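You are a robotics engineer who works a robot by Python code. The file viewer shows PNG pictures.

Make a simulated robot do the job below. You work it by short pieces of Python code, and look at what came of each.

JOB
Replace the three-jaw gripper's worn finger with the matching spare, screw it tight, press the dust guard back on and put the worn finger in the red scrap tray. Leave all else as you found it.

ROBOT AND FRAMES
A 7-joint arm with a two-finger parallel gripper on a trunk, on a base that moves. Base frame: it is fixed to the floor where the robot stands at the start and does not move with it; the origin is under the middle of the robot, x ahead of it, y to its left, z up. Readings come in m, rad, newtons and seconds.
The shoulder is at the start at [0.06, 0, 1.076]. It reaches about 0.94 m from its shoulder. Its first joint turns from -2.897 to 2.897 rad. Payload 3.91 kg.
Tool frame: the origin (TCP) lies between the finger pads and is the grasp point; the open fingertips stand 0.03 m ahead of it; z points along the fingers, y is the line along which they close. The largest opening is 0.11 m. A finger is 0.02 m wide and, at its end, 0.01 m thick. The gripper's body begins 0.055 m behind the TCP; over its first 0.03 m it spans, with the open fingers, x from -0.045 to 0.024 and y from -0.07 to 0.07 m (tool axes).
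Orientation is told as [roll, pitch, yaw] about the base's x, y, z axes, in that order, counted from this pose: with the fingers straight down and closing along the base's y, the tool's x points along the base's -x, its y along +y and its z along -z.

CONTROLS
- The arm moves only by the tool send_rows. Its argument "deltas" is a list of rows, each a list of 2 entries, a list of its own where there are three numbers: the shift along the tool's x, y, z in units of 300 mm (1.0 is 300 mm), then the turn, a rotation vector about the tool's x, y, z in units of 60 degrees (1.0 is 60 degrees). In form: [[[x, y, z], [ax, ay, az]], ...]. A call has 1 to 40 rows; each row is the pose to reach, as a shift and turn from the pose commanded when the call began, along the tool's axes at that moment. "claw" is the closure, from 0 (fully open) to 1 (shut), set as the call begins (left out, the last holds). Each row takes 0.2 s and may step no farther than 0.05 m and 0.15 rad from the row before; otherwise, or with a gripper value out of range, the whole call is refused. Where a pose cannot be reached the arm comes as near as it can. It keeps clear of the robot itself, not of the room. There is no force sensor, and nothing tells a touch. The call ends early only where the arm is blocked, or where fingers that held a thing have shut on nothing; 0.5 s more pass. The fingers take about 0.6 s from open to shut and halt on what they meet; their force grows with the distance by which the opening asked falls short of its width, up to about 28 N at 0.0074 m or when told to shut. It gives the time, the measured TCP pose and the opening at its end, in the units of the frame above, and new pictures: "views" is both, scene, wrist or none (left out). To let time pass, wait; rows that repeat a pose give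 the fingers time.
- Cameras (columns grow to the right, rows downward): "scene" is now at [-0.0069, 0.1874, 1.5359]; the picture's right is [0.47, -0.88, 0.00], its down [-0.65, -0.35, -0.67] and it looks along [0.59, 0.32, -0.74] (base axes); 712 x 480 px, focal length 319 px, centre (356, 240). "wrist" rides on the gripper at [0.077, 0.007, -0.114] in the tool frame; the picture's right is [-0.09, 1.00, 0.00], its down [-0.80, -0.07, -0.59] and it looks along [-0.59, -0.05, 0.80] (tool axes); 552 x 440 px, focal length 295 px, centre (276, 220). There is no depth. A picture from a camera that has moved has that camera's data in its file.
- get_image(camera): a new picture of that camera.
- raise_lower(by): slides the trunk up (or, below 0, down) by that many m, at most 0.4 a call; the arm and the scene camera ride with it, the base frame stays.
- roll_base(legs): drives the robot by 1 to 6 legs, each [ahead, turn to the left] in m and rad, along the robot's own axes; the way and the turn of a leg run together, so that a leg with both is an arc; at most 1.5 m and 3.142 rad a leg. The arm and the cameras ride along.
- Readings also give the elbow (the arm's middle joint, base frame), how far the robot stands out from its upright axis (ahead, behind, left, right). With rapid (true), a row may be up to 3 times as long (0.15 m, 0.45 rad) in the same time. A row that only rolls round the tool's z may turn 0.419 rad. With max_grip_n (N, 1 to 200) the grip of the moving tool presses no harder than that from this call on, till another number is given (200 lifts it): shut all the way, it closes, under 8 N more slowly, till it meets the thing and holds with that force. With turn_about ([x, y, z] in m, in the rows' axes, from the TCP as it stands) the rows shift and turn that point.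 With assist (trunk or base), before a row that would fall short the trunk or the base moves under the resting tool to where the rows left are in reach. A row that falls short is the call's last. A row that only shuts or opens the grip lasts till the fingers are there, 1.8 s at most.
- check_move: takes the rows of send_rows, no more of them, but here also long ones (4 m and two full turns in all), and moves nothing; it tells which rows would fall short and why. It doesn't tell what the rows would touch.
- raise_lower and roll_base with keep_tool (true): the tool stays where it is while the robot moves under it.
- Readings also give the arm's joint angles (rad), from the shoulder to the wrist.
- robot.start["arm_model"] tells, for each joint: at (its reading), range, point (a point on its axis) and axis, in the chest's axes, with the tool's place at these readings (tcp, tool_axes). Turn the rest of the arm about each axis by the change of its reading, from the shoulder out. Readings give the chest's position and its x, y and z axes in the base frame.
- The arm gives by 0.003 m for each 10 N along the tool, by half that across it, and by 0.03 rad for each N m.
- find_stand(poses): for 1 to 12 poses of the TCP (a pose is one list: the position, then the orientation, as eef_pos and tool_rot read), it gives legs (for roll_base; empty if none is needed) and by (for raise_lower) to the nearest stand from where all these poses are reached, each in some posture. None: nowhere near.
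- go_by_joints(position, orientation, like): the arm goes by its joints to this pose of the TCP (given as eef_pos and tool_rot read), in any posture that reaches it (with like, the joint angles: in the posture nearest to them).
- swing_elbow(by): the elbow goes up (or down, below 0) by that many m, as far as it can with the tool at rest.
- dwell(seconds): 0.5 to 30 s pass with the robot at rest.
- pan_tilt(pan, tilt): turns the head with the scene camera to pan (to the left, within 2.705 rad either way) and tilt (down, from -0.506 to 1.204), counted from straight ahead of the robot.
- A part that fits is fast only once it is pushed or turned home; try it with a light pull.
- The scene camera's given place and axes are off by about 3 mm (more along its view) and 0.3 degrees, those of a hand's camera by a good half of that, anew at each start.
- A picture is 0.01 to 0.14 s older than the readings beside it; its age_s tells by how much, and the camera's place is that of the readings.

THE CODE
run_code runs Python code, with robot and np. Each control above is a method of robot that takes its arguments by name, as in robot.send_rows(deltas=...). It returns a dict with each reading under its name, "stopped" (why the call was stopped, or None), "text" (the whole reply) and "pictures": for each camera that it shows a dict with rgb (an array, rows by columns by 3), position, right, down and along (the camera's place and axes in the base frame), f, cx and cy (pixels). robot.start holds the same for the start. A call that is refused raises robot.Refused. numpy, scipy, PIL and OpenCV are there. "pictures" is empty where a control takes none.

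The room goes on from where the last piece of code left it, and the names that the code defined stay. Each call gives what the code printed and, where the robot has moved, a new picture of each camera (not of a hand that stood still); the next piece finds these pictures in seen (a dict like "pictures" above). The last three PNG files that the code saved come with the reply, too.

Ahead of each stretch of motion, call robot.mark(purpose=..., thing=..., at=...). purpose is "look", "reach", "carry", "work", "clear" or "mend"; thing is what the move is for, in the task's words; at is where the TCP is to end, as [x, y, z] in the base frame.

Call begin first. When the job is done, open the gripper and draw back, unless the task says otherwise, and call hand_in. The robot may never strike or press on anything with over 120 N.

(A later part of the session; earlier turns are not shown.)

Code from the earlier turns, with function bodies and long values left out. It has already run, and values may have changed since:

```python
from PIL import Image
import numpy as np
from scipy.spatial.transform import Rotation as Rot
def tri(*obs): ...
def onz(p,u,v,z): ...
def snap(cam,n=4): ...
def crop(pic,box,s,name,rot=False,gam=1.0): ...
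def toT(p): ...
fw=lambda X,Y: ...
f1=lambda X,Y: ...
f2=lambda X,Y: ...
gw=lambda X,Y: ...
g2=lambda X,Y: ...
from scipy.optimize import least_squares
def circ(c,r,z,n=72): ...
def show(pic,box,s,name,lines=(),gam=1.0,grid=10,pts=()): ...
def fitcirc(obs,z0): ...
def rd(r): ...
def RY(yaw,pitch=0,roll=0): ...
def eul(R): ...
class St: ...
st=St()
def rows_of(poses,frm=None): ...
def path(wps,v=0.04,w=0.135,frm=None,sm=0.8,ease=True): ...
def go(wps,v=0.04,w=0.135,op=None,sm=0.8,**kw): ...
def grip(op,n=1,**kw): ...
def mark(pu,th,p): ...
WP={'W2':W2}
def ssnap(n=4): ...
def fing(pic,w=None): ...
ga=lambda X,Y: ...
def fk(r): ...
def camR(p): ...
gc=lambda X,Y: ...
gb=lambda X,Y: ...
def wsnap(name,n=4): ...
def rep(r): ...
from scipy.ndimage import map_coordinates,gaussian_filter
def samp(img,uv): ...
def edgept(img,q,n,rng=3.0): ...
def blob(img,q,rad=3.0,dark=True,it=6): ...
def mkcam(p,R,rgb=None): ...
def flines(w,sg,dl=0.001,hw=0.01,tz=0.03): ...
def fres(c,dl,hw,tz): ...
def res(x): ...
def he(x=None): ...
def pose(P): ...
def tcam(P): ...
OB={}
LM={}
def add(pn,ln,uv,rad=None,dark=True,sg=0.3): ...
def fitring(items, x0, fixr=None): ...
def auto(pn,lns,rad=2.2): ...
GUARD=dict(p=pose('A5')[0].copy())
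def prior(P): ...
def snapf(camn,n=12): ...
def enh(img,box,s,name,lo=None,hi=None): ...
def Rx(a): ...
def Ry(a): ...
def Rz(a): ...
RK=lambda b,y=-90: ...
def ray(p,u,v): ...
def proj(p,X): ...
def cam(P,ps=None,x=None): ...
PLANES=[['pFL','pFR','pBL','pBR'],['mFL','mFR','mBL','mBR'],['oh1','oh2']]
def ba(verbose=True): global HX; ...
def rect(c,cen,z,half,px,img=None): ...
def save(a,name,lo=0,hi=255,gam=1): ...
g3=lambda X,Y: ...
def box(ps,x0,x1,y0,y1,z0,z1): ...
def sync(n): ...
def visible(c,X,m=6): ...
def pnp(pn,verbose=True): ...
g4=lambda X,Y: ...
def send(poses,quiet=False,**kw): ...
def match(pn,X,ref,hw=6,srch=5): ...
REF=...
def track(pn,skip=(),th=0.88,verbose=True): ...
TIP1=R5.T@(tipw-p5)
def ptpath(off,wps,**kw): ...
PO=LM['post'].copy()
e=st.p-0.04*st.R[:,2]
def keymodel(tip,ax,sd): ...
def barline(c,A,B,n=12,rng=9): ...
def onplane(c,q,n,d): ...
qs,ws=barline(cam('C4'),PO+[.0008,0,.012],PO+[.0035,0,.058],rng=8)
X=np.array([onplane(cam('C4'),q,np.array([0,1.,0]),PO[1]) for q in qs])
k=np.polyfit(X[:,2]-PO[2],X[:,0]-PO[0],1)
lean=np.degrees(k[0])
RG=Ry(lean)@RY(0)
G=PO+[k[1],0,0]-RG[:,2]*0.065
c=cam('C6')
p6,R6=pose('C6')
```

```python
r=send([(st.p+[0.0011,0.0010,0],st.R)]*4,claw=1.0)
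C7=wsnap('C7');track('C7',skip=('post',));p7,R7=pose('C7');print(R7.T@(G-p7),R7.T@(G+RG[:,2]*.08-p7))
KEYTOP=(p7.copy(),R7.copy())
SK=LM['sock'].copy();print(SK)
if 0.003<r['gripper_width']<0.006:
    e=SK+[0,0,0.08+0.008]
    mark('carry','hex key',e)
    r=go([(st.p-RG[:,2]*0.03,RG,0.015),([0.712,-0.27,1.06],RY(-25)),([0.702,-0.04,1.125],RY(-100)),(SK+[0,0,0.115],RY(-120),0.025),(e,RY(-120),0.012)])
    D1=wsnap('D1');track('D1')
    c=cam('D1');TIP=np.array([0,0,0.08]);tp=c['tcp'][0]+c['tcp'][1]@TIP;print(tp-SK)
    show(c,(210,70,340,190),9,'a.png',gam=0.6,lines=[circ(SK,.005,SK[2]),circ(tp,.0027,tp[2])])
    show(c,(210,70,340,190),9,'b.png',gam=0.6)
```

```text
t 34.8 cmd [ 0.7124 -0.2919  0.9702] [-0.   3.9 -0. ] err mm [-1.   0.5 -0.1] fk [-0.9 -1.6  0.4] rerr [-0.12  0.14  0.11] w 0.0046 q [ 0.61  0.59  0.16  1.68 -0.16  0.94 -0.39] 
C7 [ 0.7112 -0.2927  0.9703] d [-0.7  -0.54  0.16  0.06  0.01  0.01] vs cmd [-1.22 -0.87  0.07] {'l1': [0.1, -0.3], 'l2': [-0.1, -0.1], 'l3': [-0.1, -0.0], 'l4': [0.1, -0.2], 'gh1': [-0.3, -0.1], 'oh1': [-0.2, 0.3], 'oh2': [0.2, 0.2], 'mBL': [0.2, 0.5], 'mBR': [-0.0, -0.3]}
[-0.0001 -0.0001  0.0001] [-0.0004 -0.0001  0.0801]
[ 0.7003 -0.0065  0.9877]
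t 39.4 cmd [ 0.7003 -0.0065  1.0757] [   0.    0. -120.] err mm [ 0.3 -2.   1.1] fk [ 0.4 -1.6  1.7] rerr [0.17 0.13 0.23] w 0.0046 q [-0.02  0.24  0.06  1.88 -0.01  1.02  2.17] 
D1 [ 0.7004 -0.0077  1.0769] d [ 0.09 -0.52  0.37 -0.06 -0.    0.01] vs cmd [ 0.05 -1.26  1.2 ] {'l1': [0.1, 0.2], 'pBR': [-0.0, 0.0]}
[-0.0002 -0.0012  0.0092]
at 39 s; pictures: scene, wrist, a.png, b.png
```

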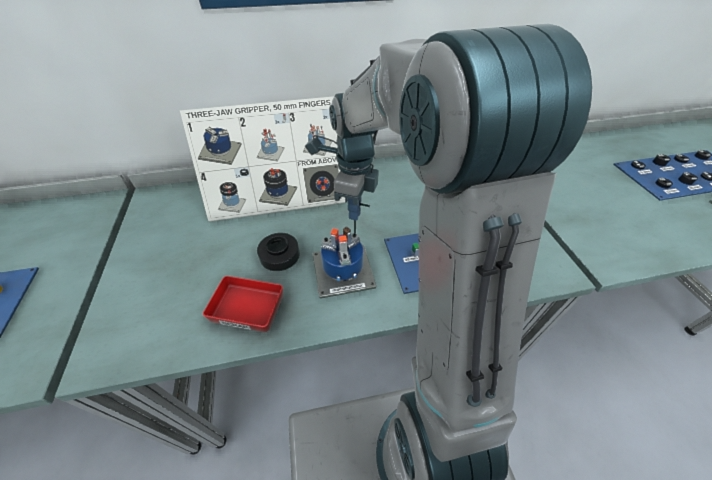

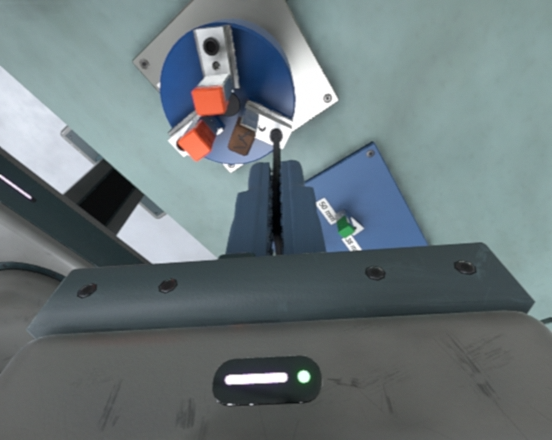

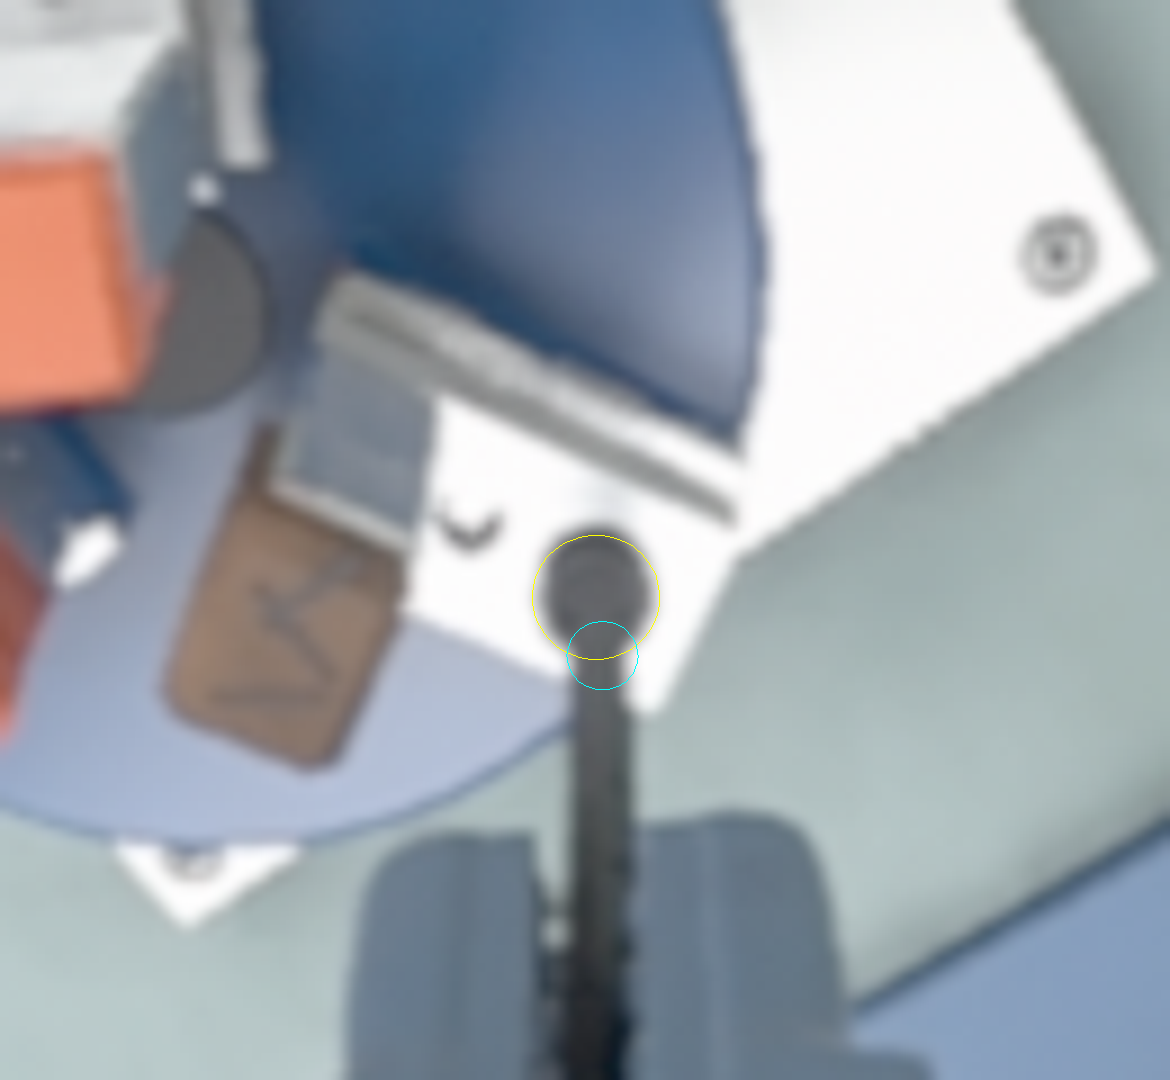

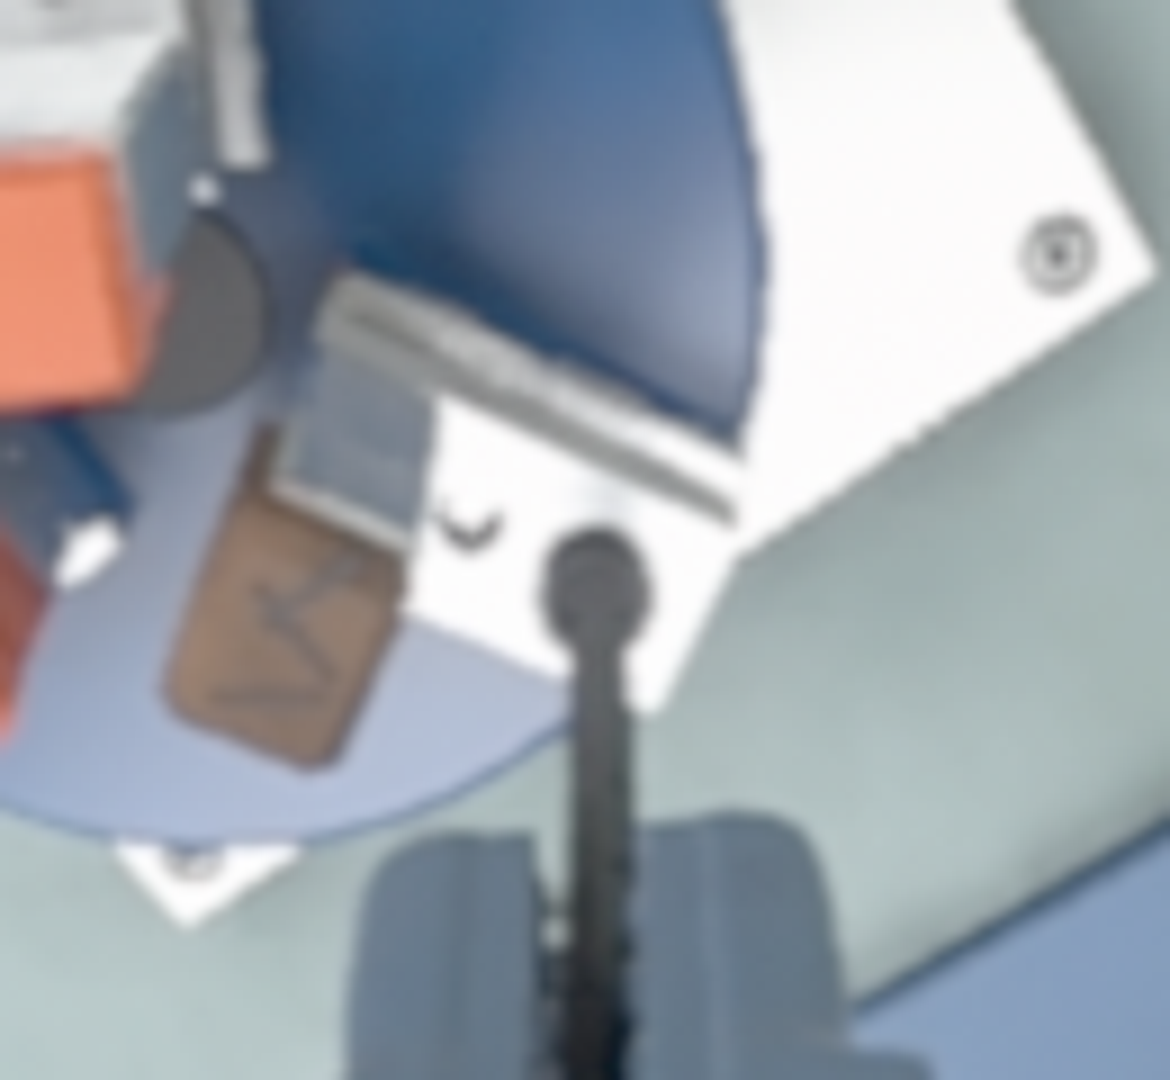

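```python
def spot(img,q,srch=3):
    g=img.astype(float).mean(2);d=gaussian_filter(g,0.8)-gaussian_filter(g,1.6)
    t=np.arange(-srch,srch+.01,.1);X,Y=np.meshgrid(t,t);a=map_coordinates(d,[q[1]+Y-.5,q[0]+X-.5],order=3,mode='nearest');a[X**2+Y**2>srch**2]=0
    i=np.unravel_index(a.argmin(),a.shape);return q+np.array([X[i],Y[i]]),-a[i]
def headblob(c,X,rad=1.55):
    q=proj(c,X);rp=np.linalg.norm(proj(c,X+0.005*c['down'])-q);return blob(c['rgb'],q,rad*rp)
CU=np.mean([LM[l] for l in PLANES[0]],0);print(CU)
for l,a in (('s0',180.3),('s1',60.3)):
    X=np.array([CU[0]+.039*np.cos(np.radians(a)),CU[1]+.039*np.sin(np.radians(a)),0.985]);LM[l]=X
    for pn in ('B1','D1'): print(l,pn,proj(cam(pn),X),headblob(cam(pn),X))
for l in ('pBL','pFL','pBR','pFR','mBL','mFL'):
    q=proj(cam('D1'),LM[l]);print(l,q,spot(D1['rgb'],q,2),match('D1',LM[l],REF[l],hw=4))
```

```text
[0.6807 0.0272 0.8904]
s0 B1 [233.4096   8.043 ] [233.8693   5.2495]
s0 D1 [183.7287 143.2739] [179.9299 146.8509]
s1 B1 [341.4006  53.5311] [342.356   54.5657]
s1 D1 [211.5961  45.6679] [211.6493  46.884 ]
pBL [249.8102 -39.1746] (array([247.8102, -39.1746]), np.float64(0.3122588814255653)) (array([244.9302, -44.9846]), np.float64(0.7028342925496227))
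pFL [144.2266  63.8757] (array([143.9266,  64.0757]), np.float64(16.716526545643962)) (array([143.9166,  64.1257]), np.float64(0.8332695243155663))
pBR [327.8056  98.125 ] (array([327.4056,  98.325 ]), np.float64(23.415809491793958)) (array([327.8056,  98.125 ]), np.float64(0.9293464291637868))
pFR [231.3025 164.5868] (array([230.4025, 164.6868]), np.float64(24.741121087178563)) (array([231.6725, 164.1468]), np.float64(0.7472513540834349))
mBL [370.978  153.8954] (array([370.778 , 153.8954]), np.float64(16.126639378603876)) (array([371.848 , 153.9554]), np.float64(0.8571807521480912))
mFL [253.1097 222.2508] (array([255.0097, 222.8508]), np.float64(0.2834761376592264)) (array([258.4797, 218.9308]), np.float64(0.3063608669714718))
at 39 s; pictures: none, as the robot has not moved
```

```python
def segdist(c,X):
    # is landmark hidden by unit or my fingers
    o=c['position'];hid=False
    for z,rr in ((0.90,.052),(0.93,.052),(0.965,.053),(0.985,.05),(1.02,.027)):
        if X[2]<0.92:
            P=X+(o-X)*(z-X[2])/(o[2]-X[2]);hid|=np.linalg.norm(P[:2]-CU[:2])<rr
    q=proj(c,X);w=c['w']
    if q[1]>150:
        a=abs(q[0]-276);hid|=(w*1000-8<a<w*1100+28+(q[1]-150)*(0.35+w*4))
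    return hid
SP=['pFL','pFR','pBL','pBR','mFL','mFR','mBL','mBR']
def track(pn,skip=(),th=0.88,verbose=True):
    for k in [k for k in OB if k[0]==pn]: del OB[k]
    c=cam(pn)
    for l in list(REF)+['s1']:
        if l in skip or not visible(c,LM[l],9 if l=='s1' else 5) or segdist(c,LM[l]): continue
        if l in SP:
            q,sc=spot(c['rgb'],proj(c,LM[l]),2.5)
            if sc>5: add(pn,l,q)
        elif l=='s1': continue
        else:
            q,sc=match(pn,LM[l],REF[l],hw=6,srch=3)
            if sc>th: add(pn,l,q)
    if any(k[0]==pn for k in OB): pnp(pn,verbose)
    else: print('no landmarks')
track('D1');ba(False)
SK=LM['sock'].copy();print(SK)
c=cam('D1');p,R=c['tcp']
qs,ws=barline(c,p+R@[0,0,0.073],p+R@[0,0,0.052],rng=7,n=8);X=np.array([onplane(tcam('D1'),q,np.array([1.,0,0]),0) for q in qs]);print(X[:,1:].T)
TIP=np.array([-0.0002,0,0.080]);tp=p+R@TIP;print(tp-SK)
```

```text
D1 [ 0.7005 -0.0081  1.0769] d [ 0.23 -0.9   0.41 -0.04 -0.02 -0.05] vs cmd [ 0.19 -1.64  1.24] {'pBR': [0.3, 2.2], 'pFL': [-0.1, -0.2], 'mBL': [-0.0, -0.2]}
HX [-0.6021 -1.047   0.7868  0.0413  0.0526  0.1157  1.0174 -0.2647  0.102  -0.3155  0.3207] cost 52.53546771527657 438
resid ('D1', 'pBR') [0.3204 1.7031]
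[ 0.7003 -0.0063  0.9879]
[[-0.0003 -0.0002 -0.0003  0.     -0.0001 -0.     -0.0001 -0.0001]
 [ 0.0731  0.0698  0.0667  0.0635  0.0606  0.0576  0.0548  0.052 ]]
[-0.0002 -0.0018  0.0089]
at 39 s; pictures: none, as the robot has not moved
```

```python
def symc(c,X,rad=0.005,srch=3):
    g=c['rgb'].astype(float).mean(2);q=proj(c,X)
    J=np.stack([(proj(c,X+e*1e-3)-proj(c,X-e*1e-3))/2e-3 for e in np.eye(3)[:2]],1)
    t=np.linspace(-1,1,21);A,B=np.meshgrid(t,t);m=A**2+B**2<=1;D=np.stack([A[m],B[m]],1)*rad@J.T
    def sc(d):
        a=map_coordinates(g,[q[1]+d[1]+D[:,1]-.5,q[0]+d[0]+D[:,0]-.5],order=1,mode='nearest')
        M=np.c_[np.ones(len(a)),D];a=a-a.mean();return (a@a[::-1])/(a@a+len(a)*2.)
    b=np.zeros(2)
    for stp,n in ((.5,int(2*srch)),(.12,4),(.03,3)):
        cand=[b+stp*np.array([i,j]) for i in range(-n,n+1) for j in range(-n,n+1)];s=[sc(d) for d in cand];b=cand[int(np.argmax(s))]
    return q+b,max(s)
def track(pn,skip=(),th=0.88,verbose=True):
    for k in [k for k in OB if k[0]==pn]: del OB[k]
    WP[pn].pop('ba',None);c=cam(pn)
    for l in REF:
        if l in skip or not visible(c,LM[l],6) or segdist(c,LM[l]): continue
        if l in SP:
            q,sc=symc(c,LM[l])
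            if sc>0.75: add(pn,l,q,sg=0.2)
        else:
            q,sc=match(pn,LM[l],REF[l],hw=6,srch=3)
            if sc>th: add(pn,l,q)
    if any(k[0]==pn for k in OB): pnp(pn,verbose)
    else: print('no landmarks')
track('D1')
for (pn,l),v in list(OB.items()):
    if l in SP and visible(cam(pn),LM[l],6):
        q,sc=symc(cam(pn),LM[l],srch=1.5)
        if sc>.75: add(pn,l,q,sg=0.2)
        else: print('weak',pn,l,sc)
ba()
SK=LM['sock'].copy();p,R=pose('D1');print(p+R@TIP-SK)
```

```text
D1 [ 0.6997 -0.0075  1.0765] d [-0.6  -0.25 -0.04 -0.01  0.05 -0.04] vs cmd [-0.64 -0.99  0.78] {'pBR': [0.4, -0.4], 'pFL': [0.0, 0.1], 'mBL': [-0.7, 0.3]}
weak B1 mFL 0.6848875839271831
weak B2 mFL 0.7107014117739173
weak C1 mBR 0.7371788654215029
weak C3 mFR 0.7436624229695472
HX [-0.3095 -1.1257  0.6038  0.0073 -0.0179  0.1135  1.0762 -0.2688  0.0605 -0.2671  0.4701] cost 70.0458326543412 438
sd [0.2976 0.1801 0.4881 0.0498 0.072  0.0464 0.1045 0.0789 0.314  0.6487 0.1932]
A1 [0.6795 0.0297 1.0889] [-0.23  0.17 -0.05] [-0.05 -0.48  0.27 -0.05 -0.    0.01]
A2 [0.68   0.0298 1.0225] [-0.11  0.18 -0.08] [ 0.46  0.17  0.   -0.   -0.04  0.01]
A3 [0.6801 0.0271 1.0228] [ 0.1   0.28 -0.04] [-0.06  0.67 -0.63  0.03 -0.02 -0.03]
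A4 [0.6827 0.0253 1.1064] [0.14 0.27 0.03] [ 0.58  0.25  0.07  0.03 -0.04  0.04]
A5 [0.7651 0.1835 0.9431] [ 0.01 -0.03 -0.08] [-0.17 -0.31  0.13 -0.01  0.01 -0.  ]
B1 [ 0.7143 -0.0022  1.0758] [ -0.17  -0.1  -35.13] [-0.71  0.04 -0.24 -0.01  0.03 -0.  ]
B2 [ 0.6943 -0.0794  0.9846] [  2.46  14.64 -79.75] [ 0.31  0.29 -0.34  0.02 -0.03  0.03]
B3 [ 0.6077 -0.2924  0.9761] [ -0.02  34.85 -89.93] [-0.35 -0.02  0.    0.02  0.01 -0.02]
B4 [ 0.6093 -0.2504  0.9217] [ -0.22  39.88 -90.07] [-0.1   0.08  0.27  0.01 -0.01  0.02]
B5 [ 0.606  -0.251   0.9215] [ -0.08  39.88 -89.95] [ 0.48 -0.03 -0.08 -0.   -0.   -0.01]
C1 [ 0.706  -0.275   0.9884] [ -0.45 -50.06 -89.71] [-0.24  0.7   0.18  0.04  0.01 -0.02]
C2 [ 0.7067 -0.275   0.9759] [ -0.33 -50.08 -89.9 ] [ 0.43  0.07  0.69 -0.02 -0.03 -0.04]
C3 [ 0.7063 -0.2749  0.9656] [ -0.32 -50.15 -89.77] [ 0.33 -0.55  0.22 -0.04 -0.08  0.12]
C4 [ 0.7073 -0.2431  0.9916] [ -0.42 -50.08 -89.83] [-0.04  0.17 -0.27  0.   -0.01 -0.03]
C5 [ 0.715  -0.2937  1.0263] [0.04 4.11 0.08] [ 0.06  0.08  0.06  0.02 -0.01  0.  ]
C6 [ 0.7105 -0.2942  0.97  ] [0.01 4.09 0.08] [ 0.19  0.33 -0.49 -0.02 -0.   -0.03]
C7 [ 0.7113 -0.293   0.9702] [-0.04  4.15  0.03] [-0.55 -0.81  0.01  0.06  0.02 -0.02]
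D1 [ 0.7002 -0.0074  1.0762] [  -0.22    0.03 -119.86] [-0.06 -0.15 -0.3   0.01  0.01 -0.04]
W2 [ 0.6073 -0.0712  1.1912] [-0.03  0.   -0.48] [-0.55 -0.65  0.43 -0.04  0.04  0.01]
gh1 [ 0.693  -0.1877  0.898 ]
kdot [ 0.6061 -0.223   0.9053]
l1 [ 0.6694 -0.2025  0.8886]
l2 [ 0.6834 -0.2026  0.8886]
l3 [ 0.6834 -0.2434  0.8886]
l4 [ 0.6696 -0.2437  0.8886]
mBL [ 0.7532 -0.1118  0.8885]
mBR [ 0.7533 -0.3338  0.8885]
mFL [ 0.5902 -0.112   0.8886]
mFR [ 0.5918 -0.335   0.8886]
oh1 [ 0.6787 -0.2877  0.898 ]
oh2 [ 0.6778 -0.2989  0.898 ]
pBL [0.7423 0.0884 0.8907]
pBR [ 0.7423 -0.0333  0.8907]
pFL [0.6204 0.0879 0.8907]
pFR [ 0.6205 -0.0337  0.8907]
post [ 0.7065 -0.2931  0.9053]
sock [ 0.7002 -0.0063  0.9877]
resid ('W2', 'mFL') [-0.46   -1.0864]
resid ('A4', 'mFL') [-0.1025  0.6652]
resid ('C1', 'mBR') [ 0.6711 -0.2686]
resid ('C3', 'mFR') [ 1.2054 -0.139 ]
[-0.0003 -0.001   0.0085]
at 39 s; pictures: none, as the robot has not moved
```

```python
p=st.p+[0.0005,0.0013,0]
mark('work','screw of the worn finger',p-[0,0,0.0125])
r=send([(p-[0,0,z],st.R) for z in (0.002,0.005,0.0075,0.0095,0.0115,0.0125)])
def keylook(n,ref=None,img=True):
    P=wsnap(n);track(n);c=cam(n);tp=c['tcp'][0]+c['tcp'][1]@TIP;print('tip-SK mm',np.round((tp-SK)*1e3,2),'yaw',np.round(eul(c['tcp'][1]),2))
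    if img: show(c,(210,70,340,190),7,'a.png',gam=0.6,lines=[circ(SK,.005,SK[2])])
    return tp
keylook('D2')
```

```text
t 40.8 cmd [ 0.7008 -0.0052  1.0632] [   0.    0. -120.] err mm [ 0.7 -1.1  5.5] fk [-0.8 -1.9  4.3] rerr [0.1  0.1  0.19] w 0.0046 q [-0.03  0.26  0.05  1.9  -0.01  0.99  2.17] 
D2 [ 0.7003 -0.0063  1.0669] d [-0.45  0.06 -1.31  0.03  0.03 -0.05] vs cmd [-0.49 -1.16  3.65] {'pBR': [0.0, 0.2], 'pFL': [0.1, -0.1], 'mBL': [-0.2, -0.2]}
tip-SK mm [-0.06  0.04 -0.86] yaw [  -0.15    0.09 -119.83]
at 41 s; pictures: scene, wrist, a.png
```

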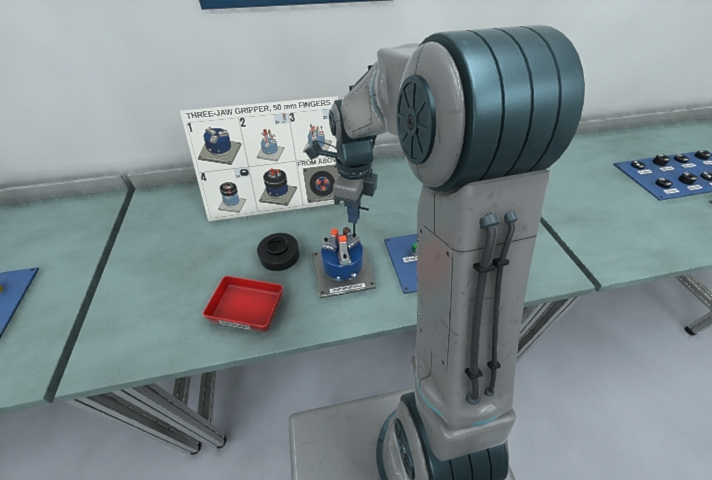

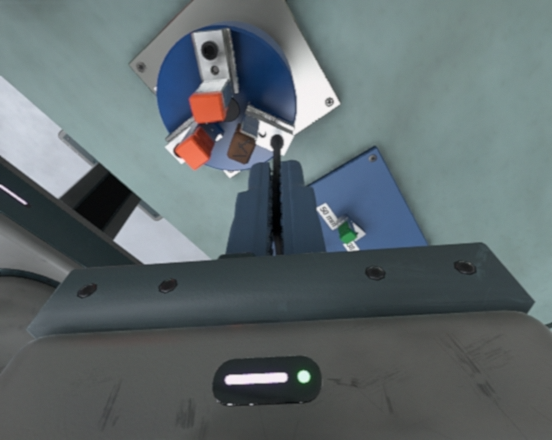

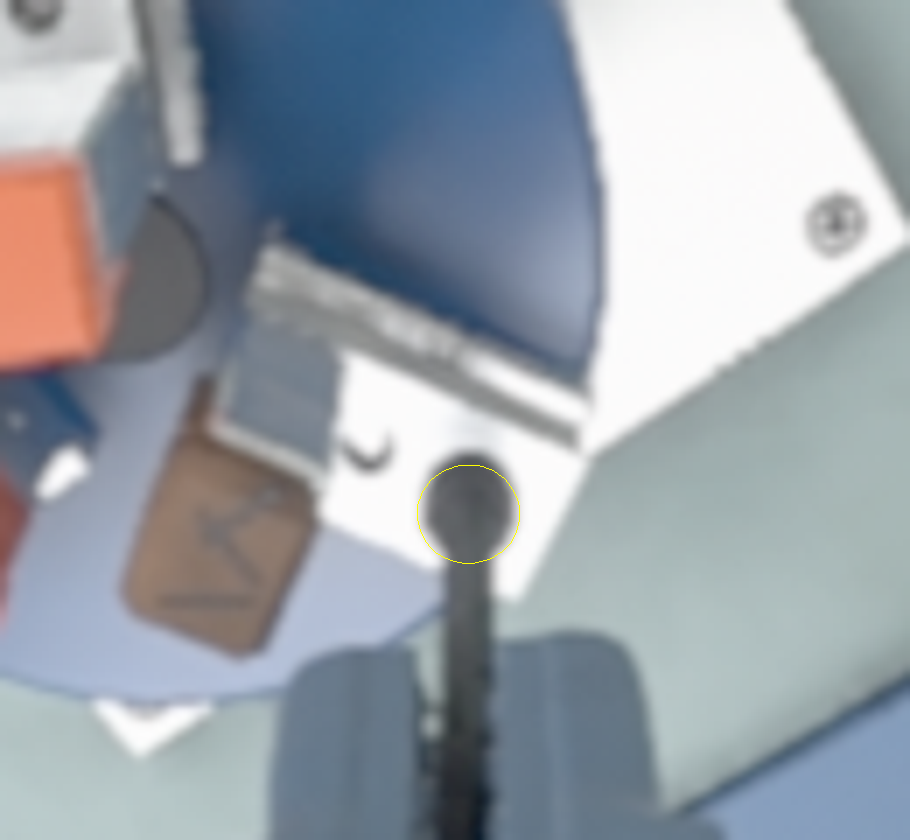

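```python
for pn,q in (('C4',(190+442/5,50+391/5)),('C3',(190+510/6,20+842/6)),('C1',(190+510/6,962/6))):
    q=blob(WP[pn]['rgb'],q,2.2,False);X=onplane(cam(pn),q,np.array([0,1.,0]),LM['post'][1]+0.0022);p,R=pose(pn);print(pn,X,X[2]-0.0469,(p+R@TIP1))
print(pose('C7')[0])
F=snapf('wrist',16)
a=enh(F,(262,128,292,163),24,None,hi=70);Image.fromarray(a).save('a.png')
c=cam('D2');print((proj(c,SK)-[262,128])*24)
S6=ssnap(8);show(S6,(320,185,385,260),14,'b.png',gam=.7)
```

```text
C4 [ 0.7089 -0.2909  0.9355] 0.8885981736209183 [ 0.707  -0.2611  0.9176]
C3 [ 0.7061 -0.2909  0.9386] 0.8916792095403023 [ 0.7061 -0.2929  0.8916]
C1 [ 0.7058 -0.2909  0.9613] 0.9144461675776916 [ 0.7057 -0.2929  0.9144]
[ 0.7113 -0.293   0.9702]
[358.5121 373.719 ]
at 41 s; pictures: a.png, b.png
```

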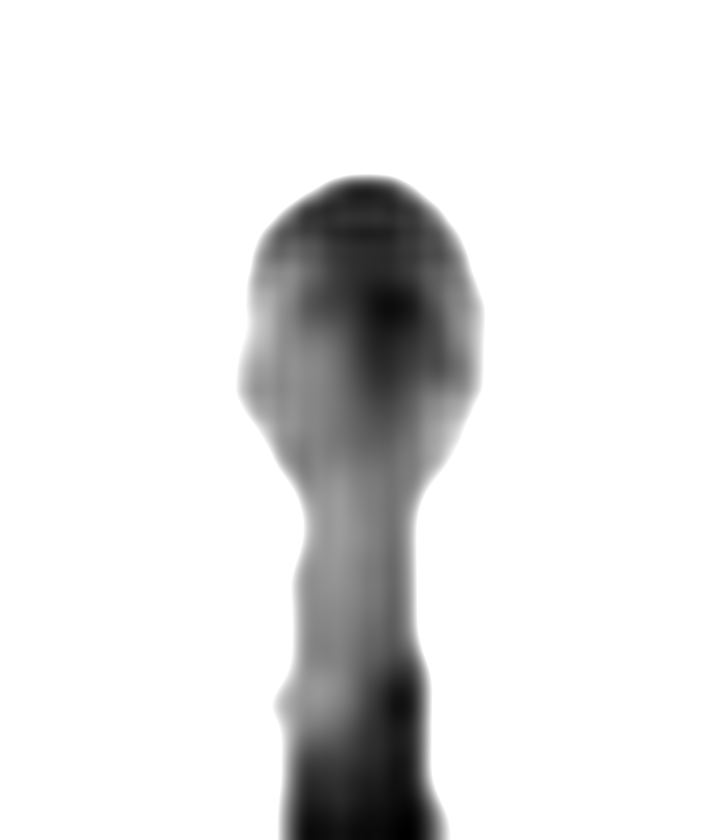

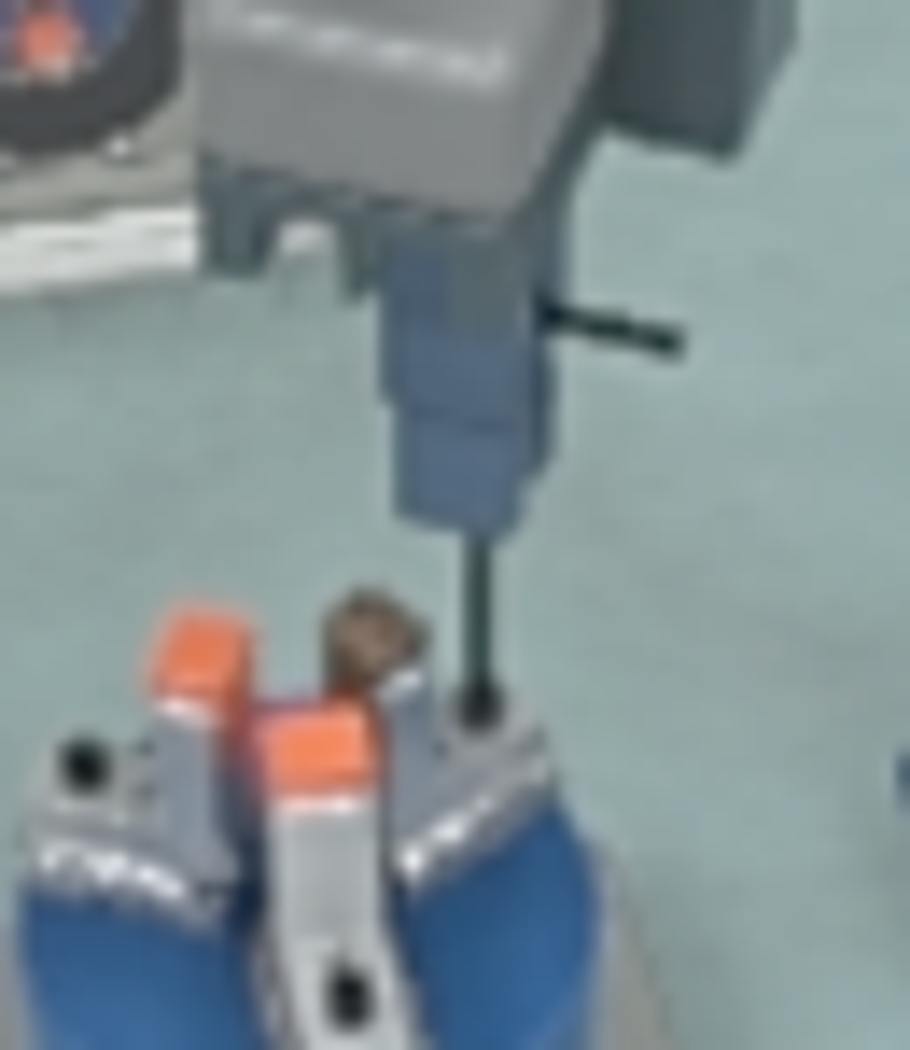

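```python
TIP=np.array([-0.0002,0,0.0818])
def roll(dy,step=7.5,dz=0,**kw):
    n=int(np.ceil(abs(dy)/step));return send([(st.p+[0,0,dz*(i+1)/n],st.R@Rz(-dy*(i+1)/n)) for i in range(n)],**kw)
r=roll(45)
keylook('D3');print(r['text'])
```

```text
t 42.6 cmd [ 0.7008 -0.0052  1.0632] [  0.   0. -75.] err mm [ 0.3 -1.   5.6] fk [-0.7 -1.7  4.8] rerr [ 0.04  0.13 -0.07] w 0.0046 q [ 0.06  0.26  0.16  1.9  -0.05  0.99  1.42] 
D3 [ 0.6997 -0.0056  1.0677] d [-1.05  0.59 -0.18  0.06  0.02 -0.22] vs cmd [-1.11 -0.46  4.5 ] {'pBR': [0.0, 0.2], 'mFL': [-0.1, -0.4]}
tip-SK mm [-0.43  0.53 -1.81] yaw [ -0.01   0.03 -75.3 ]
time: 42.6
eef_pos: [0.6619, 0.2313, 1.0688]
tool_rot: [0.0, -0.001, -0.965]
gripper_width: 0.0046
joint angles: [0.061, 0.257, 0.159, 1.901, -0.047, 0.99, 1.421]
elbow: [0.3805, 0.0939, 1.4355]
joints allow a turn about the tool's z of: [1.745, -5.411]
trunk travel left (down, up): [-0.521, 0.089]
robot x, y, heading: [0.1997, 0.0333, 0.34]
stands out: [0.563, 0.251, 0.258, 0.258]
chest position: [0.1975, 0.0324, 1.0759]
chest axes: [[0.9438, 0.3305, 0.0006], [-0.3305, 0.9438, 0.0], [-0.0005, -0.0002, 1.0]]
head pan, tilt: [-0.201, 0.836]
at 43 s; pictures: scene, wrist, a.png
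```

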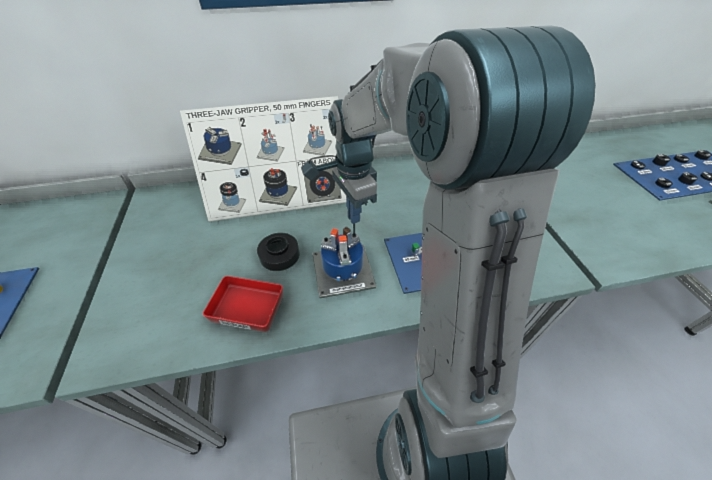

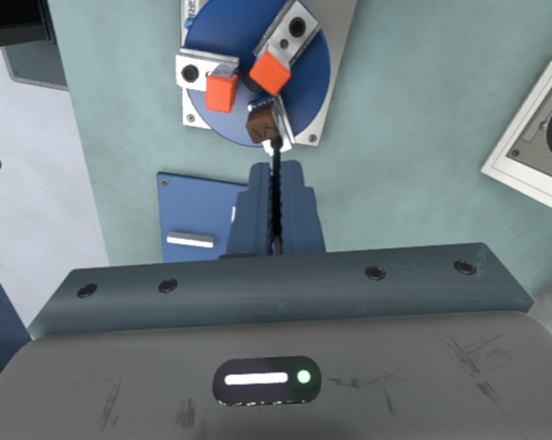

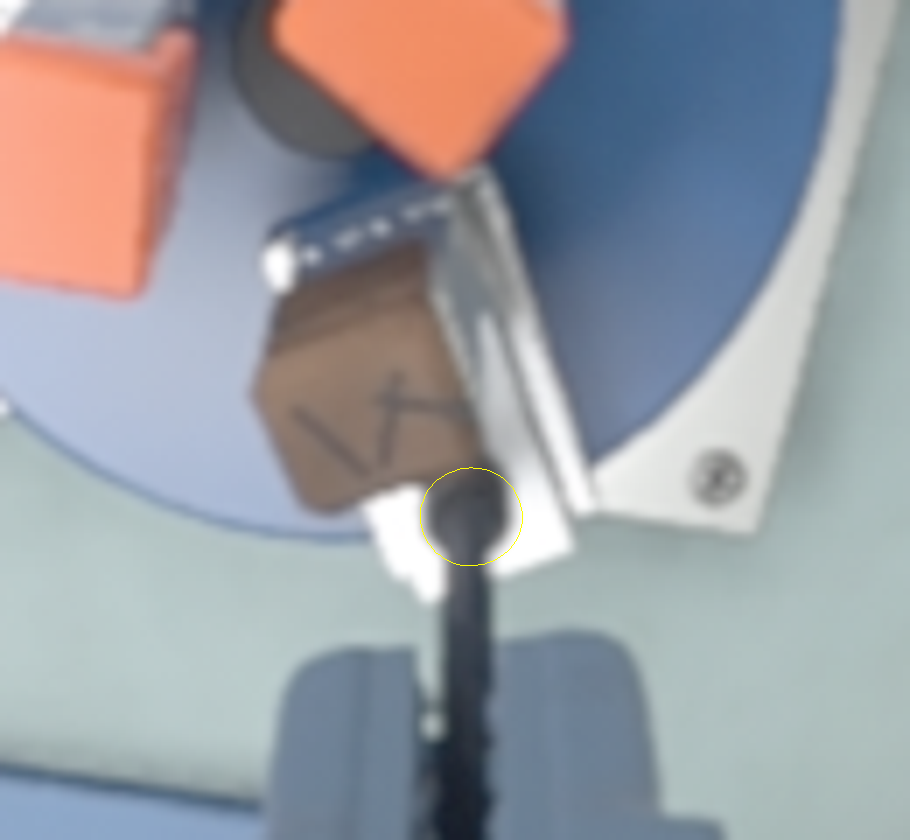

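```python
def stroke(y0,y1,p,dz=0):
    # first row carries the small height change, the rest are pure rolls
    sg=np.sign(y1-y0);ys=[y0+sg*8];n=int(np.ceil((abs(y1-y0)-8-10)/23.5));ys+=list(np.linspace(y0+sg*8,y1-sg*10,n+1)[1:])+[y1]
    return [(np.array(p)+[0,0,dz],RY(y)) for y in ys]
r=send(stroke(-75,150,st.p,0.0015))
keylook('D4');print(r['text'])
```

```text
t 45.1 cmd [ 0.7008 -0.0052  1.0647] [  0.   0. 150.] err mm [ 0.5 -1.2  2.7] fk [ 0.8 -1.9  4.1] rerr [-0.11  0.17 -0.36] w 0.0046 q [ 0.61  0.35  0.84  1.9  -0.31  1.03 -2.26] 
D4 [ 0.7007 -0.0062  1.0683] d [-0.25  0.1   0.38  0.02  0.01 -0.07] vs cmd [-0.11 -1.02  3.59] {'pFR': [-0.3, 0.3], 'pBR': [0.5, 0.3], 'pBL': [-0.3, -0.2], 'mFL': [0.1, -0.4]}
tip-SK mm [ 0.02  0.08 -1.22] yaw [  0.22  -0.16 149.62]
time: 45.1
eef_pos: [0.6622, 0.2312, 1.0674]
tool_rot: [0.004, -0.002, 2.957]
gripper_width: 0.0046
joint angles: [0.614, 0.353, 0.841, 1.895, -0.307, 1.031, -2.262]
elbow: [0.413, 0.0381, 1.4237]
joints allow a turn about the tool's z of: [5.585, -1.396]
trunk travel left (down, up): [-0.521, 0.089]
robot x, y, heading: [0.1997, 0.0333, 0.34]
stands out: [0.595, 0.251, 0.258, 0.258]
chest position: [0.1979, 0.0321, 1.0759]
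chest axes: [[0.9438, 0.3305, 0.0002], [-0.3305, 0.9438, 0.0005], [-0.0001, -0.0005, 1.0]]
head pan, tilt: [-0.201, 0.836]
at 45 s; pictures: scene, wrist, a.png
```

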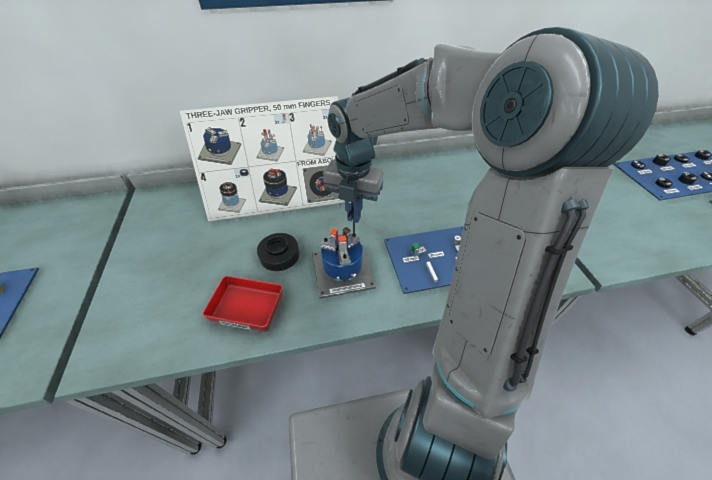

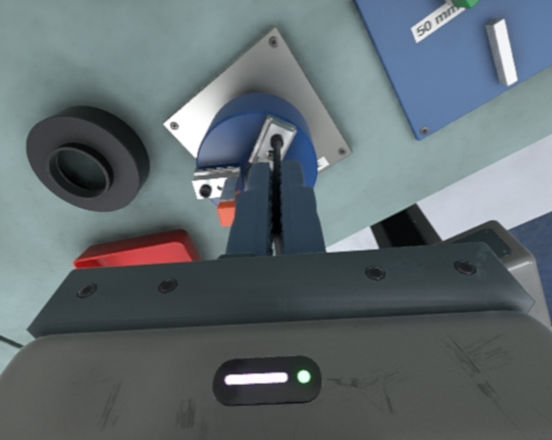

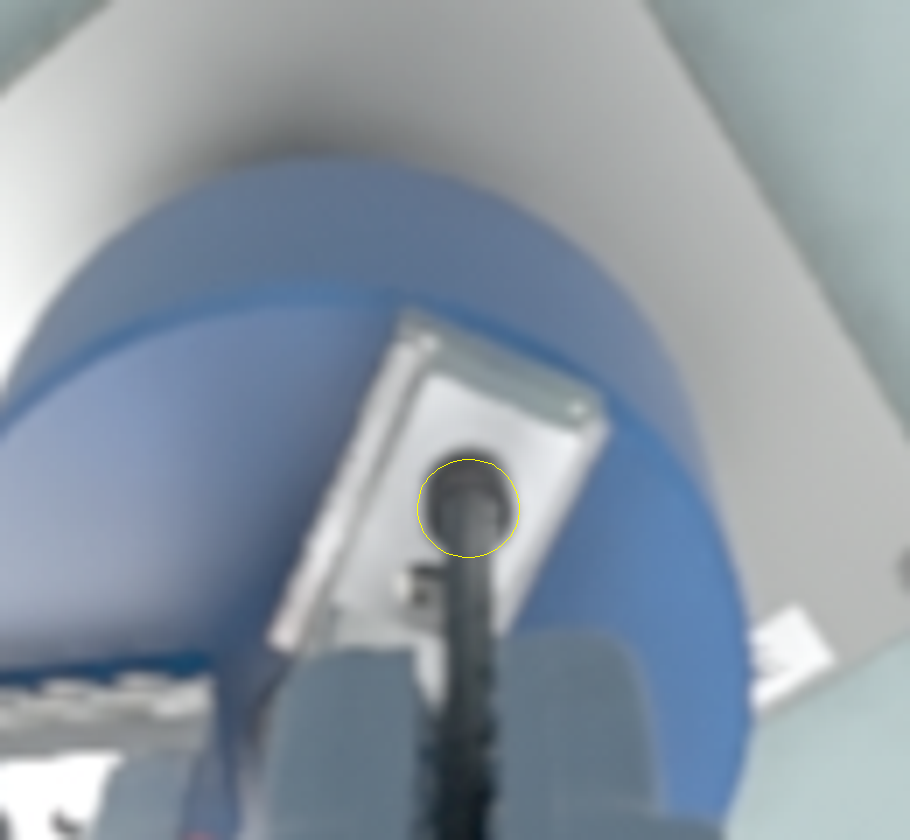

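```python
XY=st.p[:2].copy()
def rolls(y0,y1,p):
    sg=np.sign(y1-y0);n=int(np.ceil((abs(y1-y0)-22)/23.5));ys=list(np.linspace(y0+sg*11,y1-sg*11,n+1))+[y1]
    return [(np.array(p,float),RY(y)) for y in ys]
def vert(xy,zs,y): return [(np.array([*xy,z]),RY(y)) for z in zs]
r=send(vert(XY,[1.069,1.073,1.075],150)+rolls(150,-150,[*XY,1.075]))
keylook('D5')
```

```text
t 48.9 cmd [ 0.7008 -0.0052  1.075 ] [   0.    0. -150.] err mm [ 0.7 -1.8  1. ] fk [ 1.  -1.5  2.1] rerr [ 0.21 -0.04 -0.09] w 0.0046 q [-0.1   0.24 -0.03  1.88  0.01  1.01  2.68] 
D5 [ 0.7009 -0.0054  1.0763] d [-0.4   0.33  0.13  0.    0.03  0.08] vs cmd [ 0.04 -0.26  1.29] {'l1': [0.1, -0.1], 'l3': [-0.5, 0.1], 'l4': [-0.0, -0.1], 'oh1': [0.0, 0.1], 'oh2': [0.2, 0.0], 'post': [0.2, -0.2], 'pBR': [-0.1, 0.1]}
tip-SK mm [0.3  1.02 6.79] yaw [  -0.21   -0.05 -150.02]
at 49 s; pictures: scene, wrist, a.png
```

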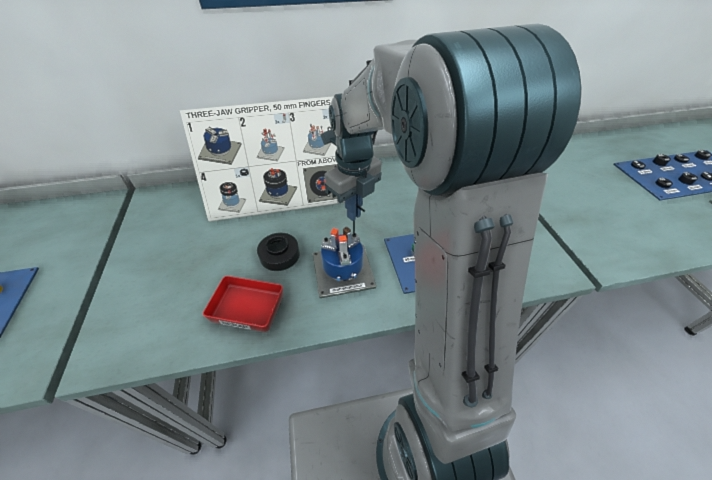

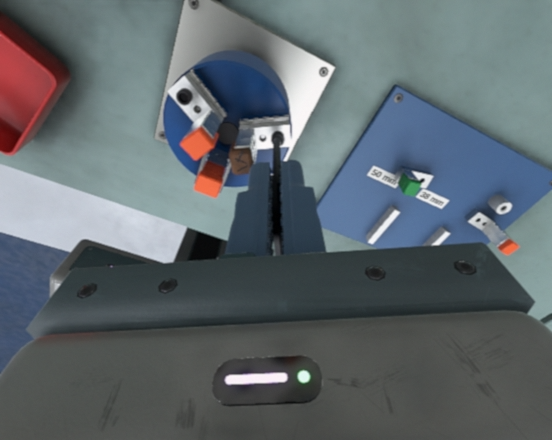

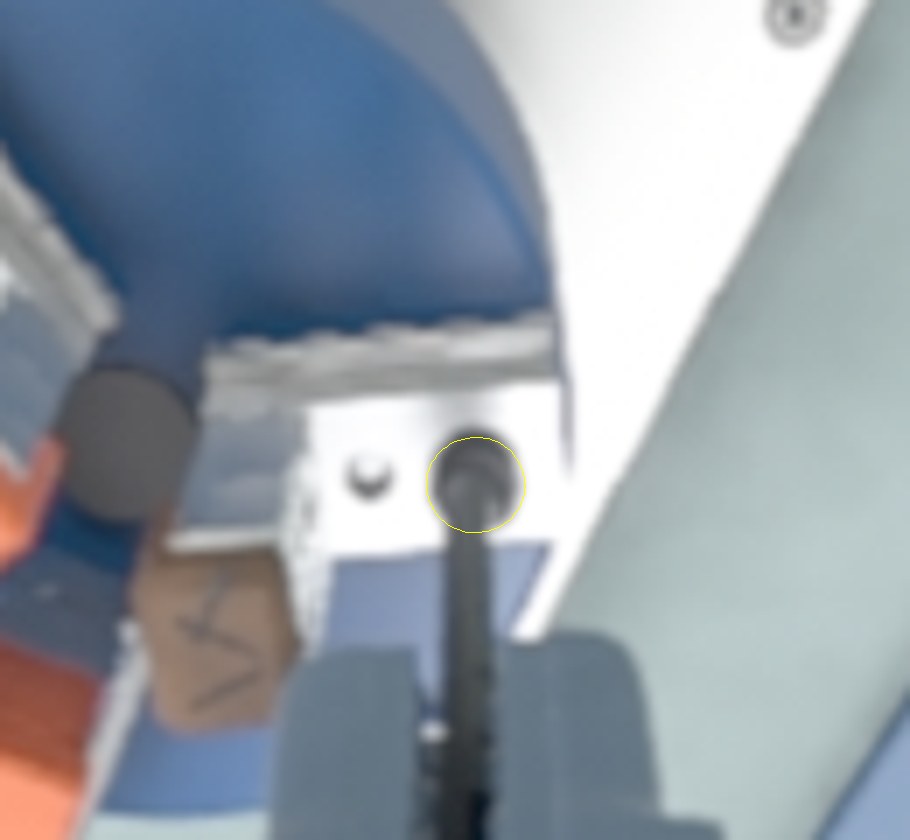

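```python
XY0=XY+[-0.0002,-0.0009]
r=send(vert(XY0,[1.073,1.070,1.067,1.065],-150))
keylook('D6')
```

```text
t 49.9 cmd [ 0.7006 -0.0061  1.065 ] [   0.    0. -150.] err mm [-0.3 -1.3  2.9] fk [ 0.4 -1.7  3.9] rerr [0.2  0.01 0.12] w 0.0046 q [-0.09  0.25 -0.03  1.9   0.01  0.99  2.67] 
D6 [ 0.7005 -0.0065  1.0688] d [-0.17  0.14  0.37 -0.03  0.02  0.09] vs cmd [-0.11 -0.43  3.79] {'l1': [0.1, -0.1], 'l3': [-0.4, 0.2], 'l4': [-0.0, 0.0], 'oh1': [0.1, 0.1], 'oh2': [0.3, -0.0], 'post': [0.1, -0.2], 'pBR': [-0.1, 0.0]}
tip-SK mm [ 0.03 -0.03 -0.72] yaw [  -0.2     0.   -149.82]
at 50 s; pictures: scene, wrist, a.png
```

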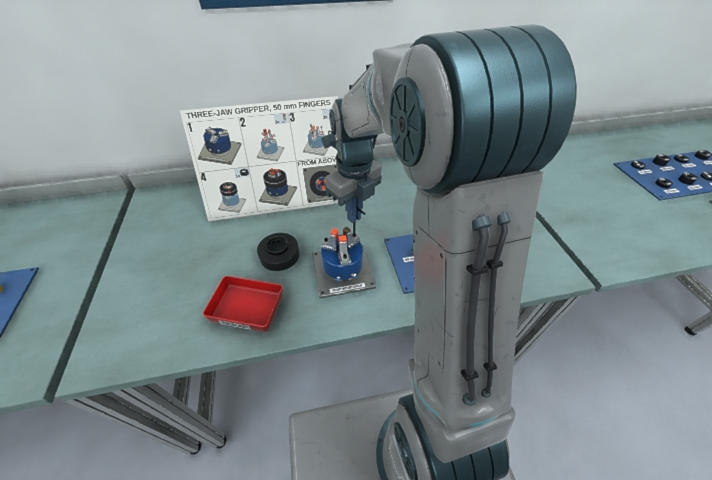

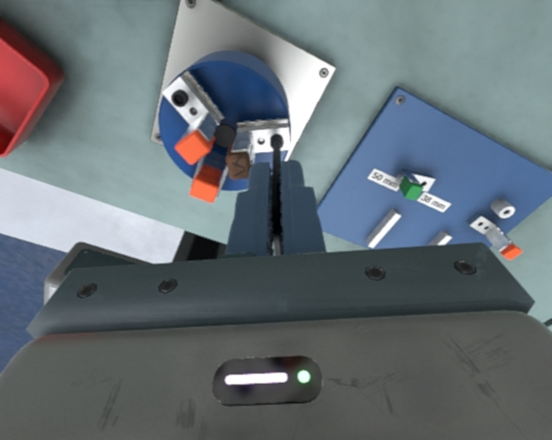

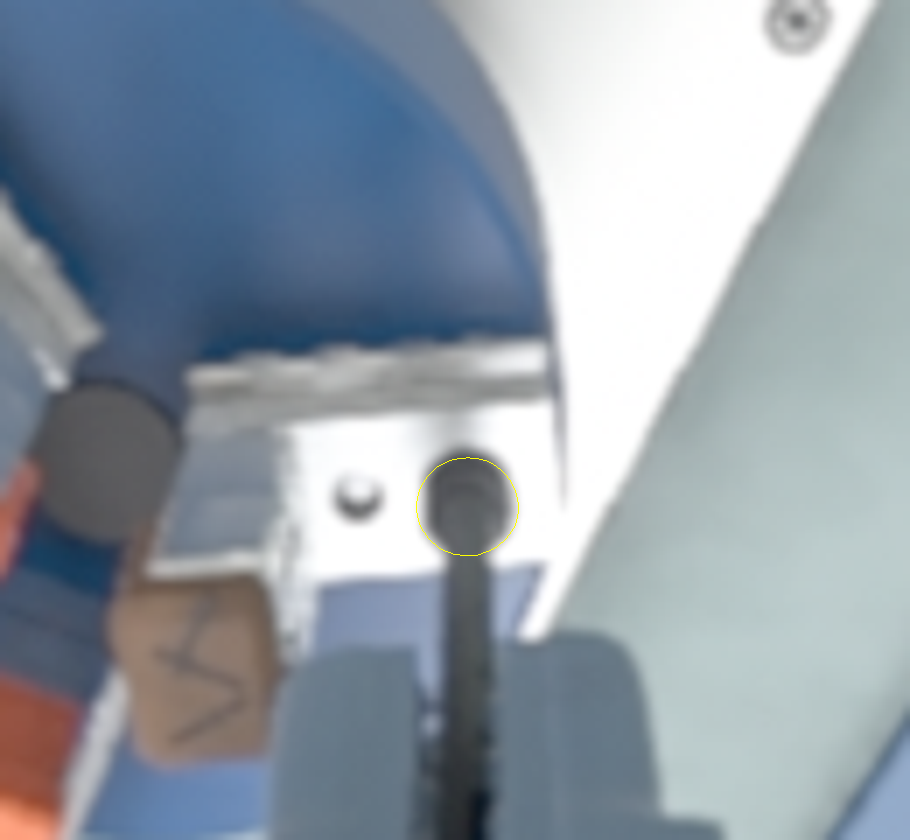

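```python
r=send(stroke(-150,150,st.p,0.0015))
keylook('D7')
def relpose(pa,pb,planes=((0.8905,'plate'),)):
    # dense alignment on static things; returns pose of b relative to a
    ca=cam(pa);pts=[]
    def grid(u0,u1,v0,v1,z,s=0.0015):
        U,V=np.meshgrid(np.arange(u0,u1,s),np.arange(v0,v1,s));return np.c_[U.ravel(),V.ravel(),np.full(U.size,z)]
    X=np.r_[grid(0.606,0.756,-0.048,0.102,0.8905),grid(0.58,0.765,-0.345,-0.10,0.8886)]
    ga=gaussian_filter(ca['rgb'].astype(float).mean(2),.7);gb=gaussian_filter(WP[pb]['rgb'].astype(float).mean(2),.7)
    gy,gx=np.gradient(ga);gm=np.hypot(gx,gy);S=lambda g,q:map_coordinates(g,[q[:,1]-.5,q[:,0]-.5],order=1,mode='nearest')
    X=X[S(gm,proj(ca,X))>6];X=np.array([x for x in X if visible(ca,x,10) and not segdist(ca,x)])
    Y=np.concatenate([circ(CU,rr,0.964,150) for rr in (0.048,0.049,0.050,0.051)]+[circ(GUARD['p'],rr,0.913,100) for rr in (0.0515,0.053)]);Y=np.array([x for x in Y if visible(ca,x,10) and not segdist(ca,x)])
    X=np.r_[X,Y];Ia=S(ga,proj(ca,X));p0,R_=prior(WP[pb]);pa_,Ra_=pose(pa);pp,Rp=prior(WP[pa])
    f=lambda x:(p0+x[:3]*1e-3,Rot.from_rotvec(np.radians(x[3:6])).as_matrix()@R_)
    s=least_squares(lambda x:np.r_[(S(gb,proj(cam(pb,f(x)),X))*(1+x[6])+x[7]-Ia)/8,x[:6]/[.8,.8,.8,.12,.12,.12]],np.zeros(8),loss='soft_l1',diff_step=None,x_scale=[1,1,1,.1,.1,.1,.1,10])
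    p,R=f(s.x);return (p+R@TIP)-(pa_+Ra_@TIP),np.std(s.fun)*8,len(X)
print(relpose('D4','D7'))
```

```text
t 53.1 cmd [ 0.7006 -0.0061  1.0665] [  0.   0. 150.] err mm [ 0.7 -0.9  3.4] fk [ 0.6 -0.8  3.3] rerr [-0.24  0.02 -0.02] w 0.0046 q [ 0.66  0.37  0.9   1.9  -0.34  1.04 -2.24] 
D7 [ 0.7007 -0.006   1.0692] d [-0.55 -0.48 -0.46 -0.03  0.02 -0.3 ] vs cmd [0.05 0.06 2.7 ] {'pFR': [-0.2, -0.1], 'pBR': [0.7, 0.2], 'pBL': [-0.2, -0.2]}
tip-SK mm [ 0.13  0.15 -0.31] yaw [  0.23  -0.03 149.56]
(array([-0.0001, -0.    ,  0.0008]), np.float64(3.26278854700031), 2303)
at 53 s; pictures: scene, wrist, a.png
```

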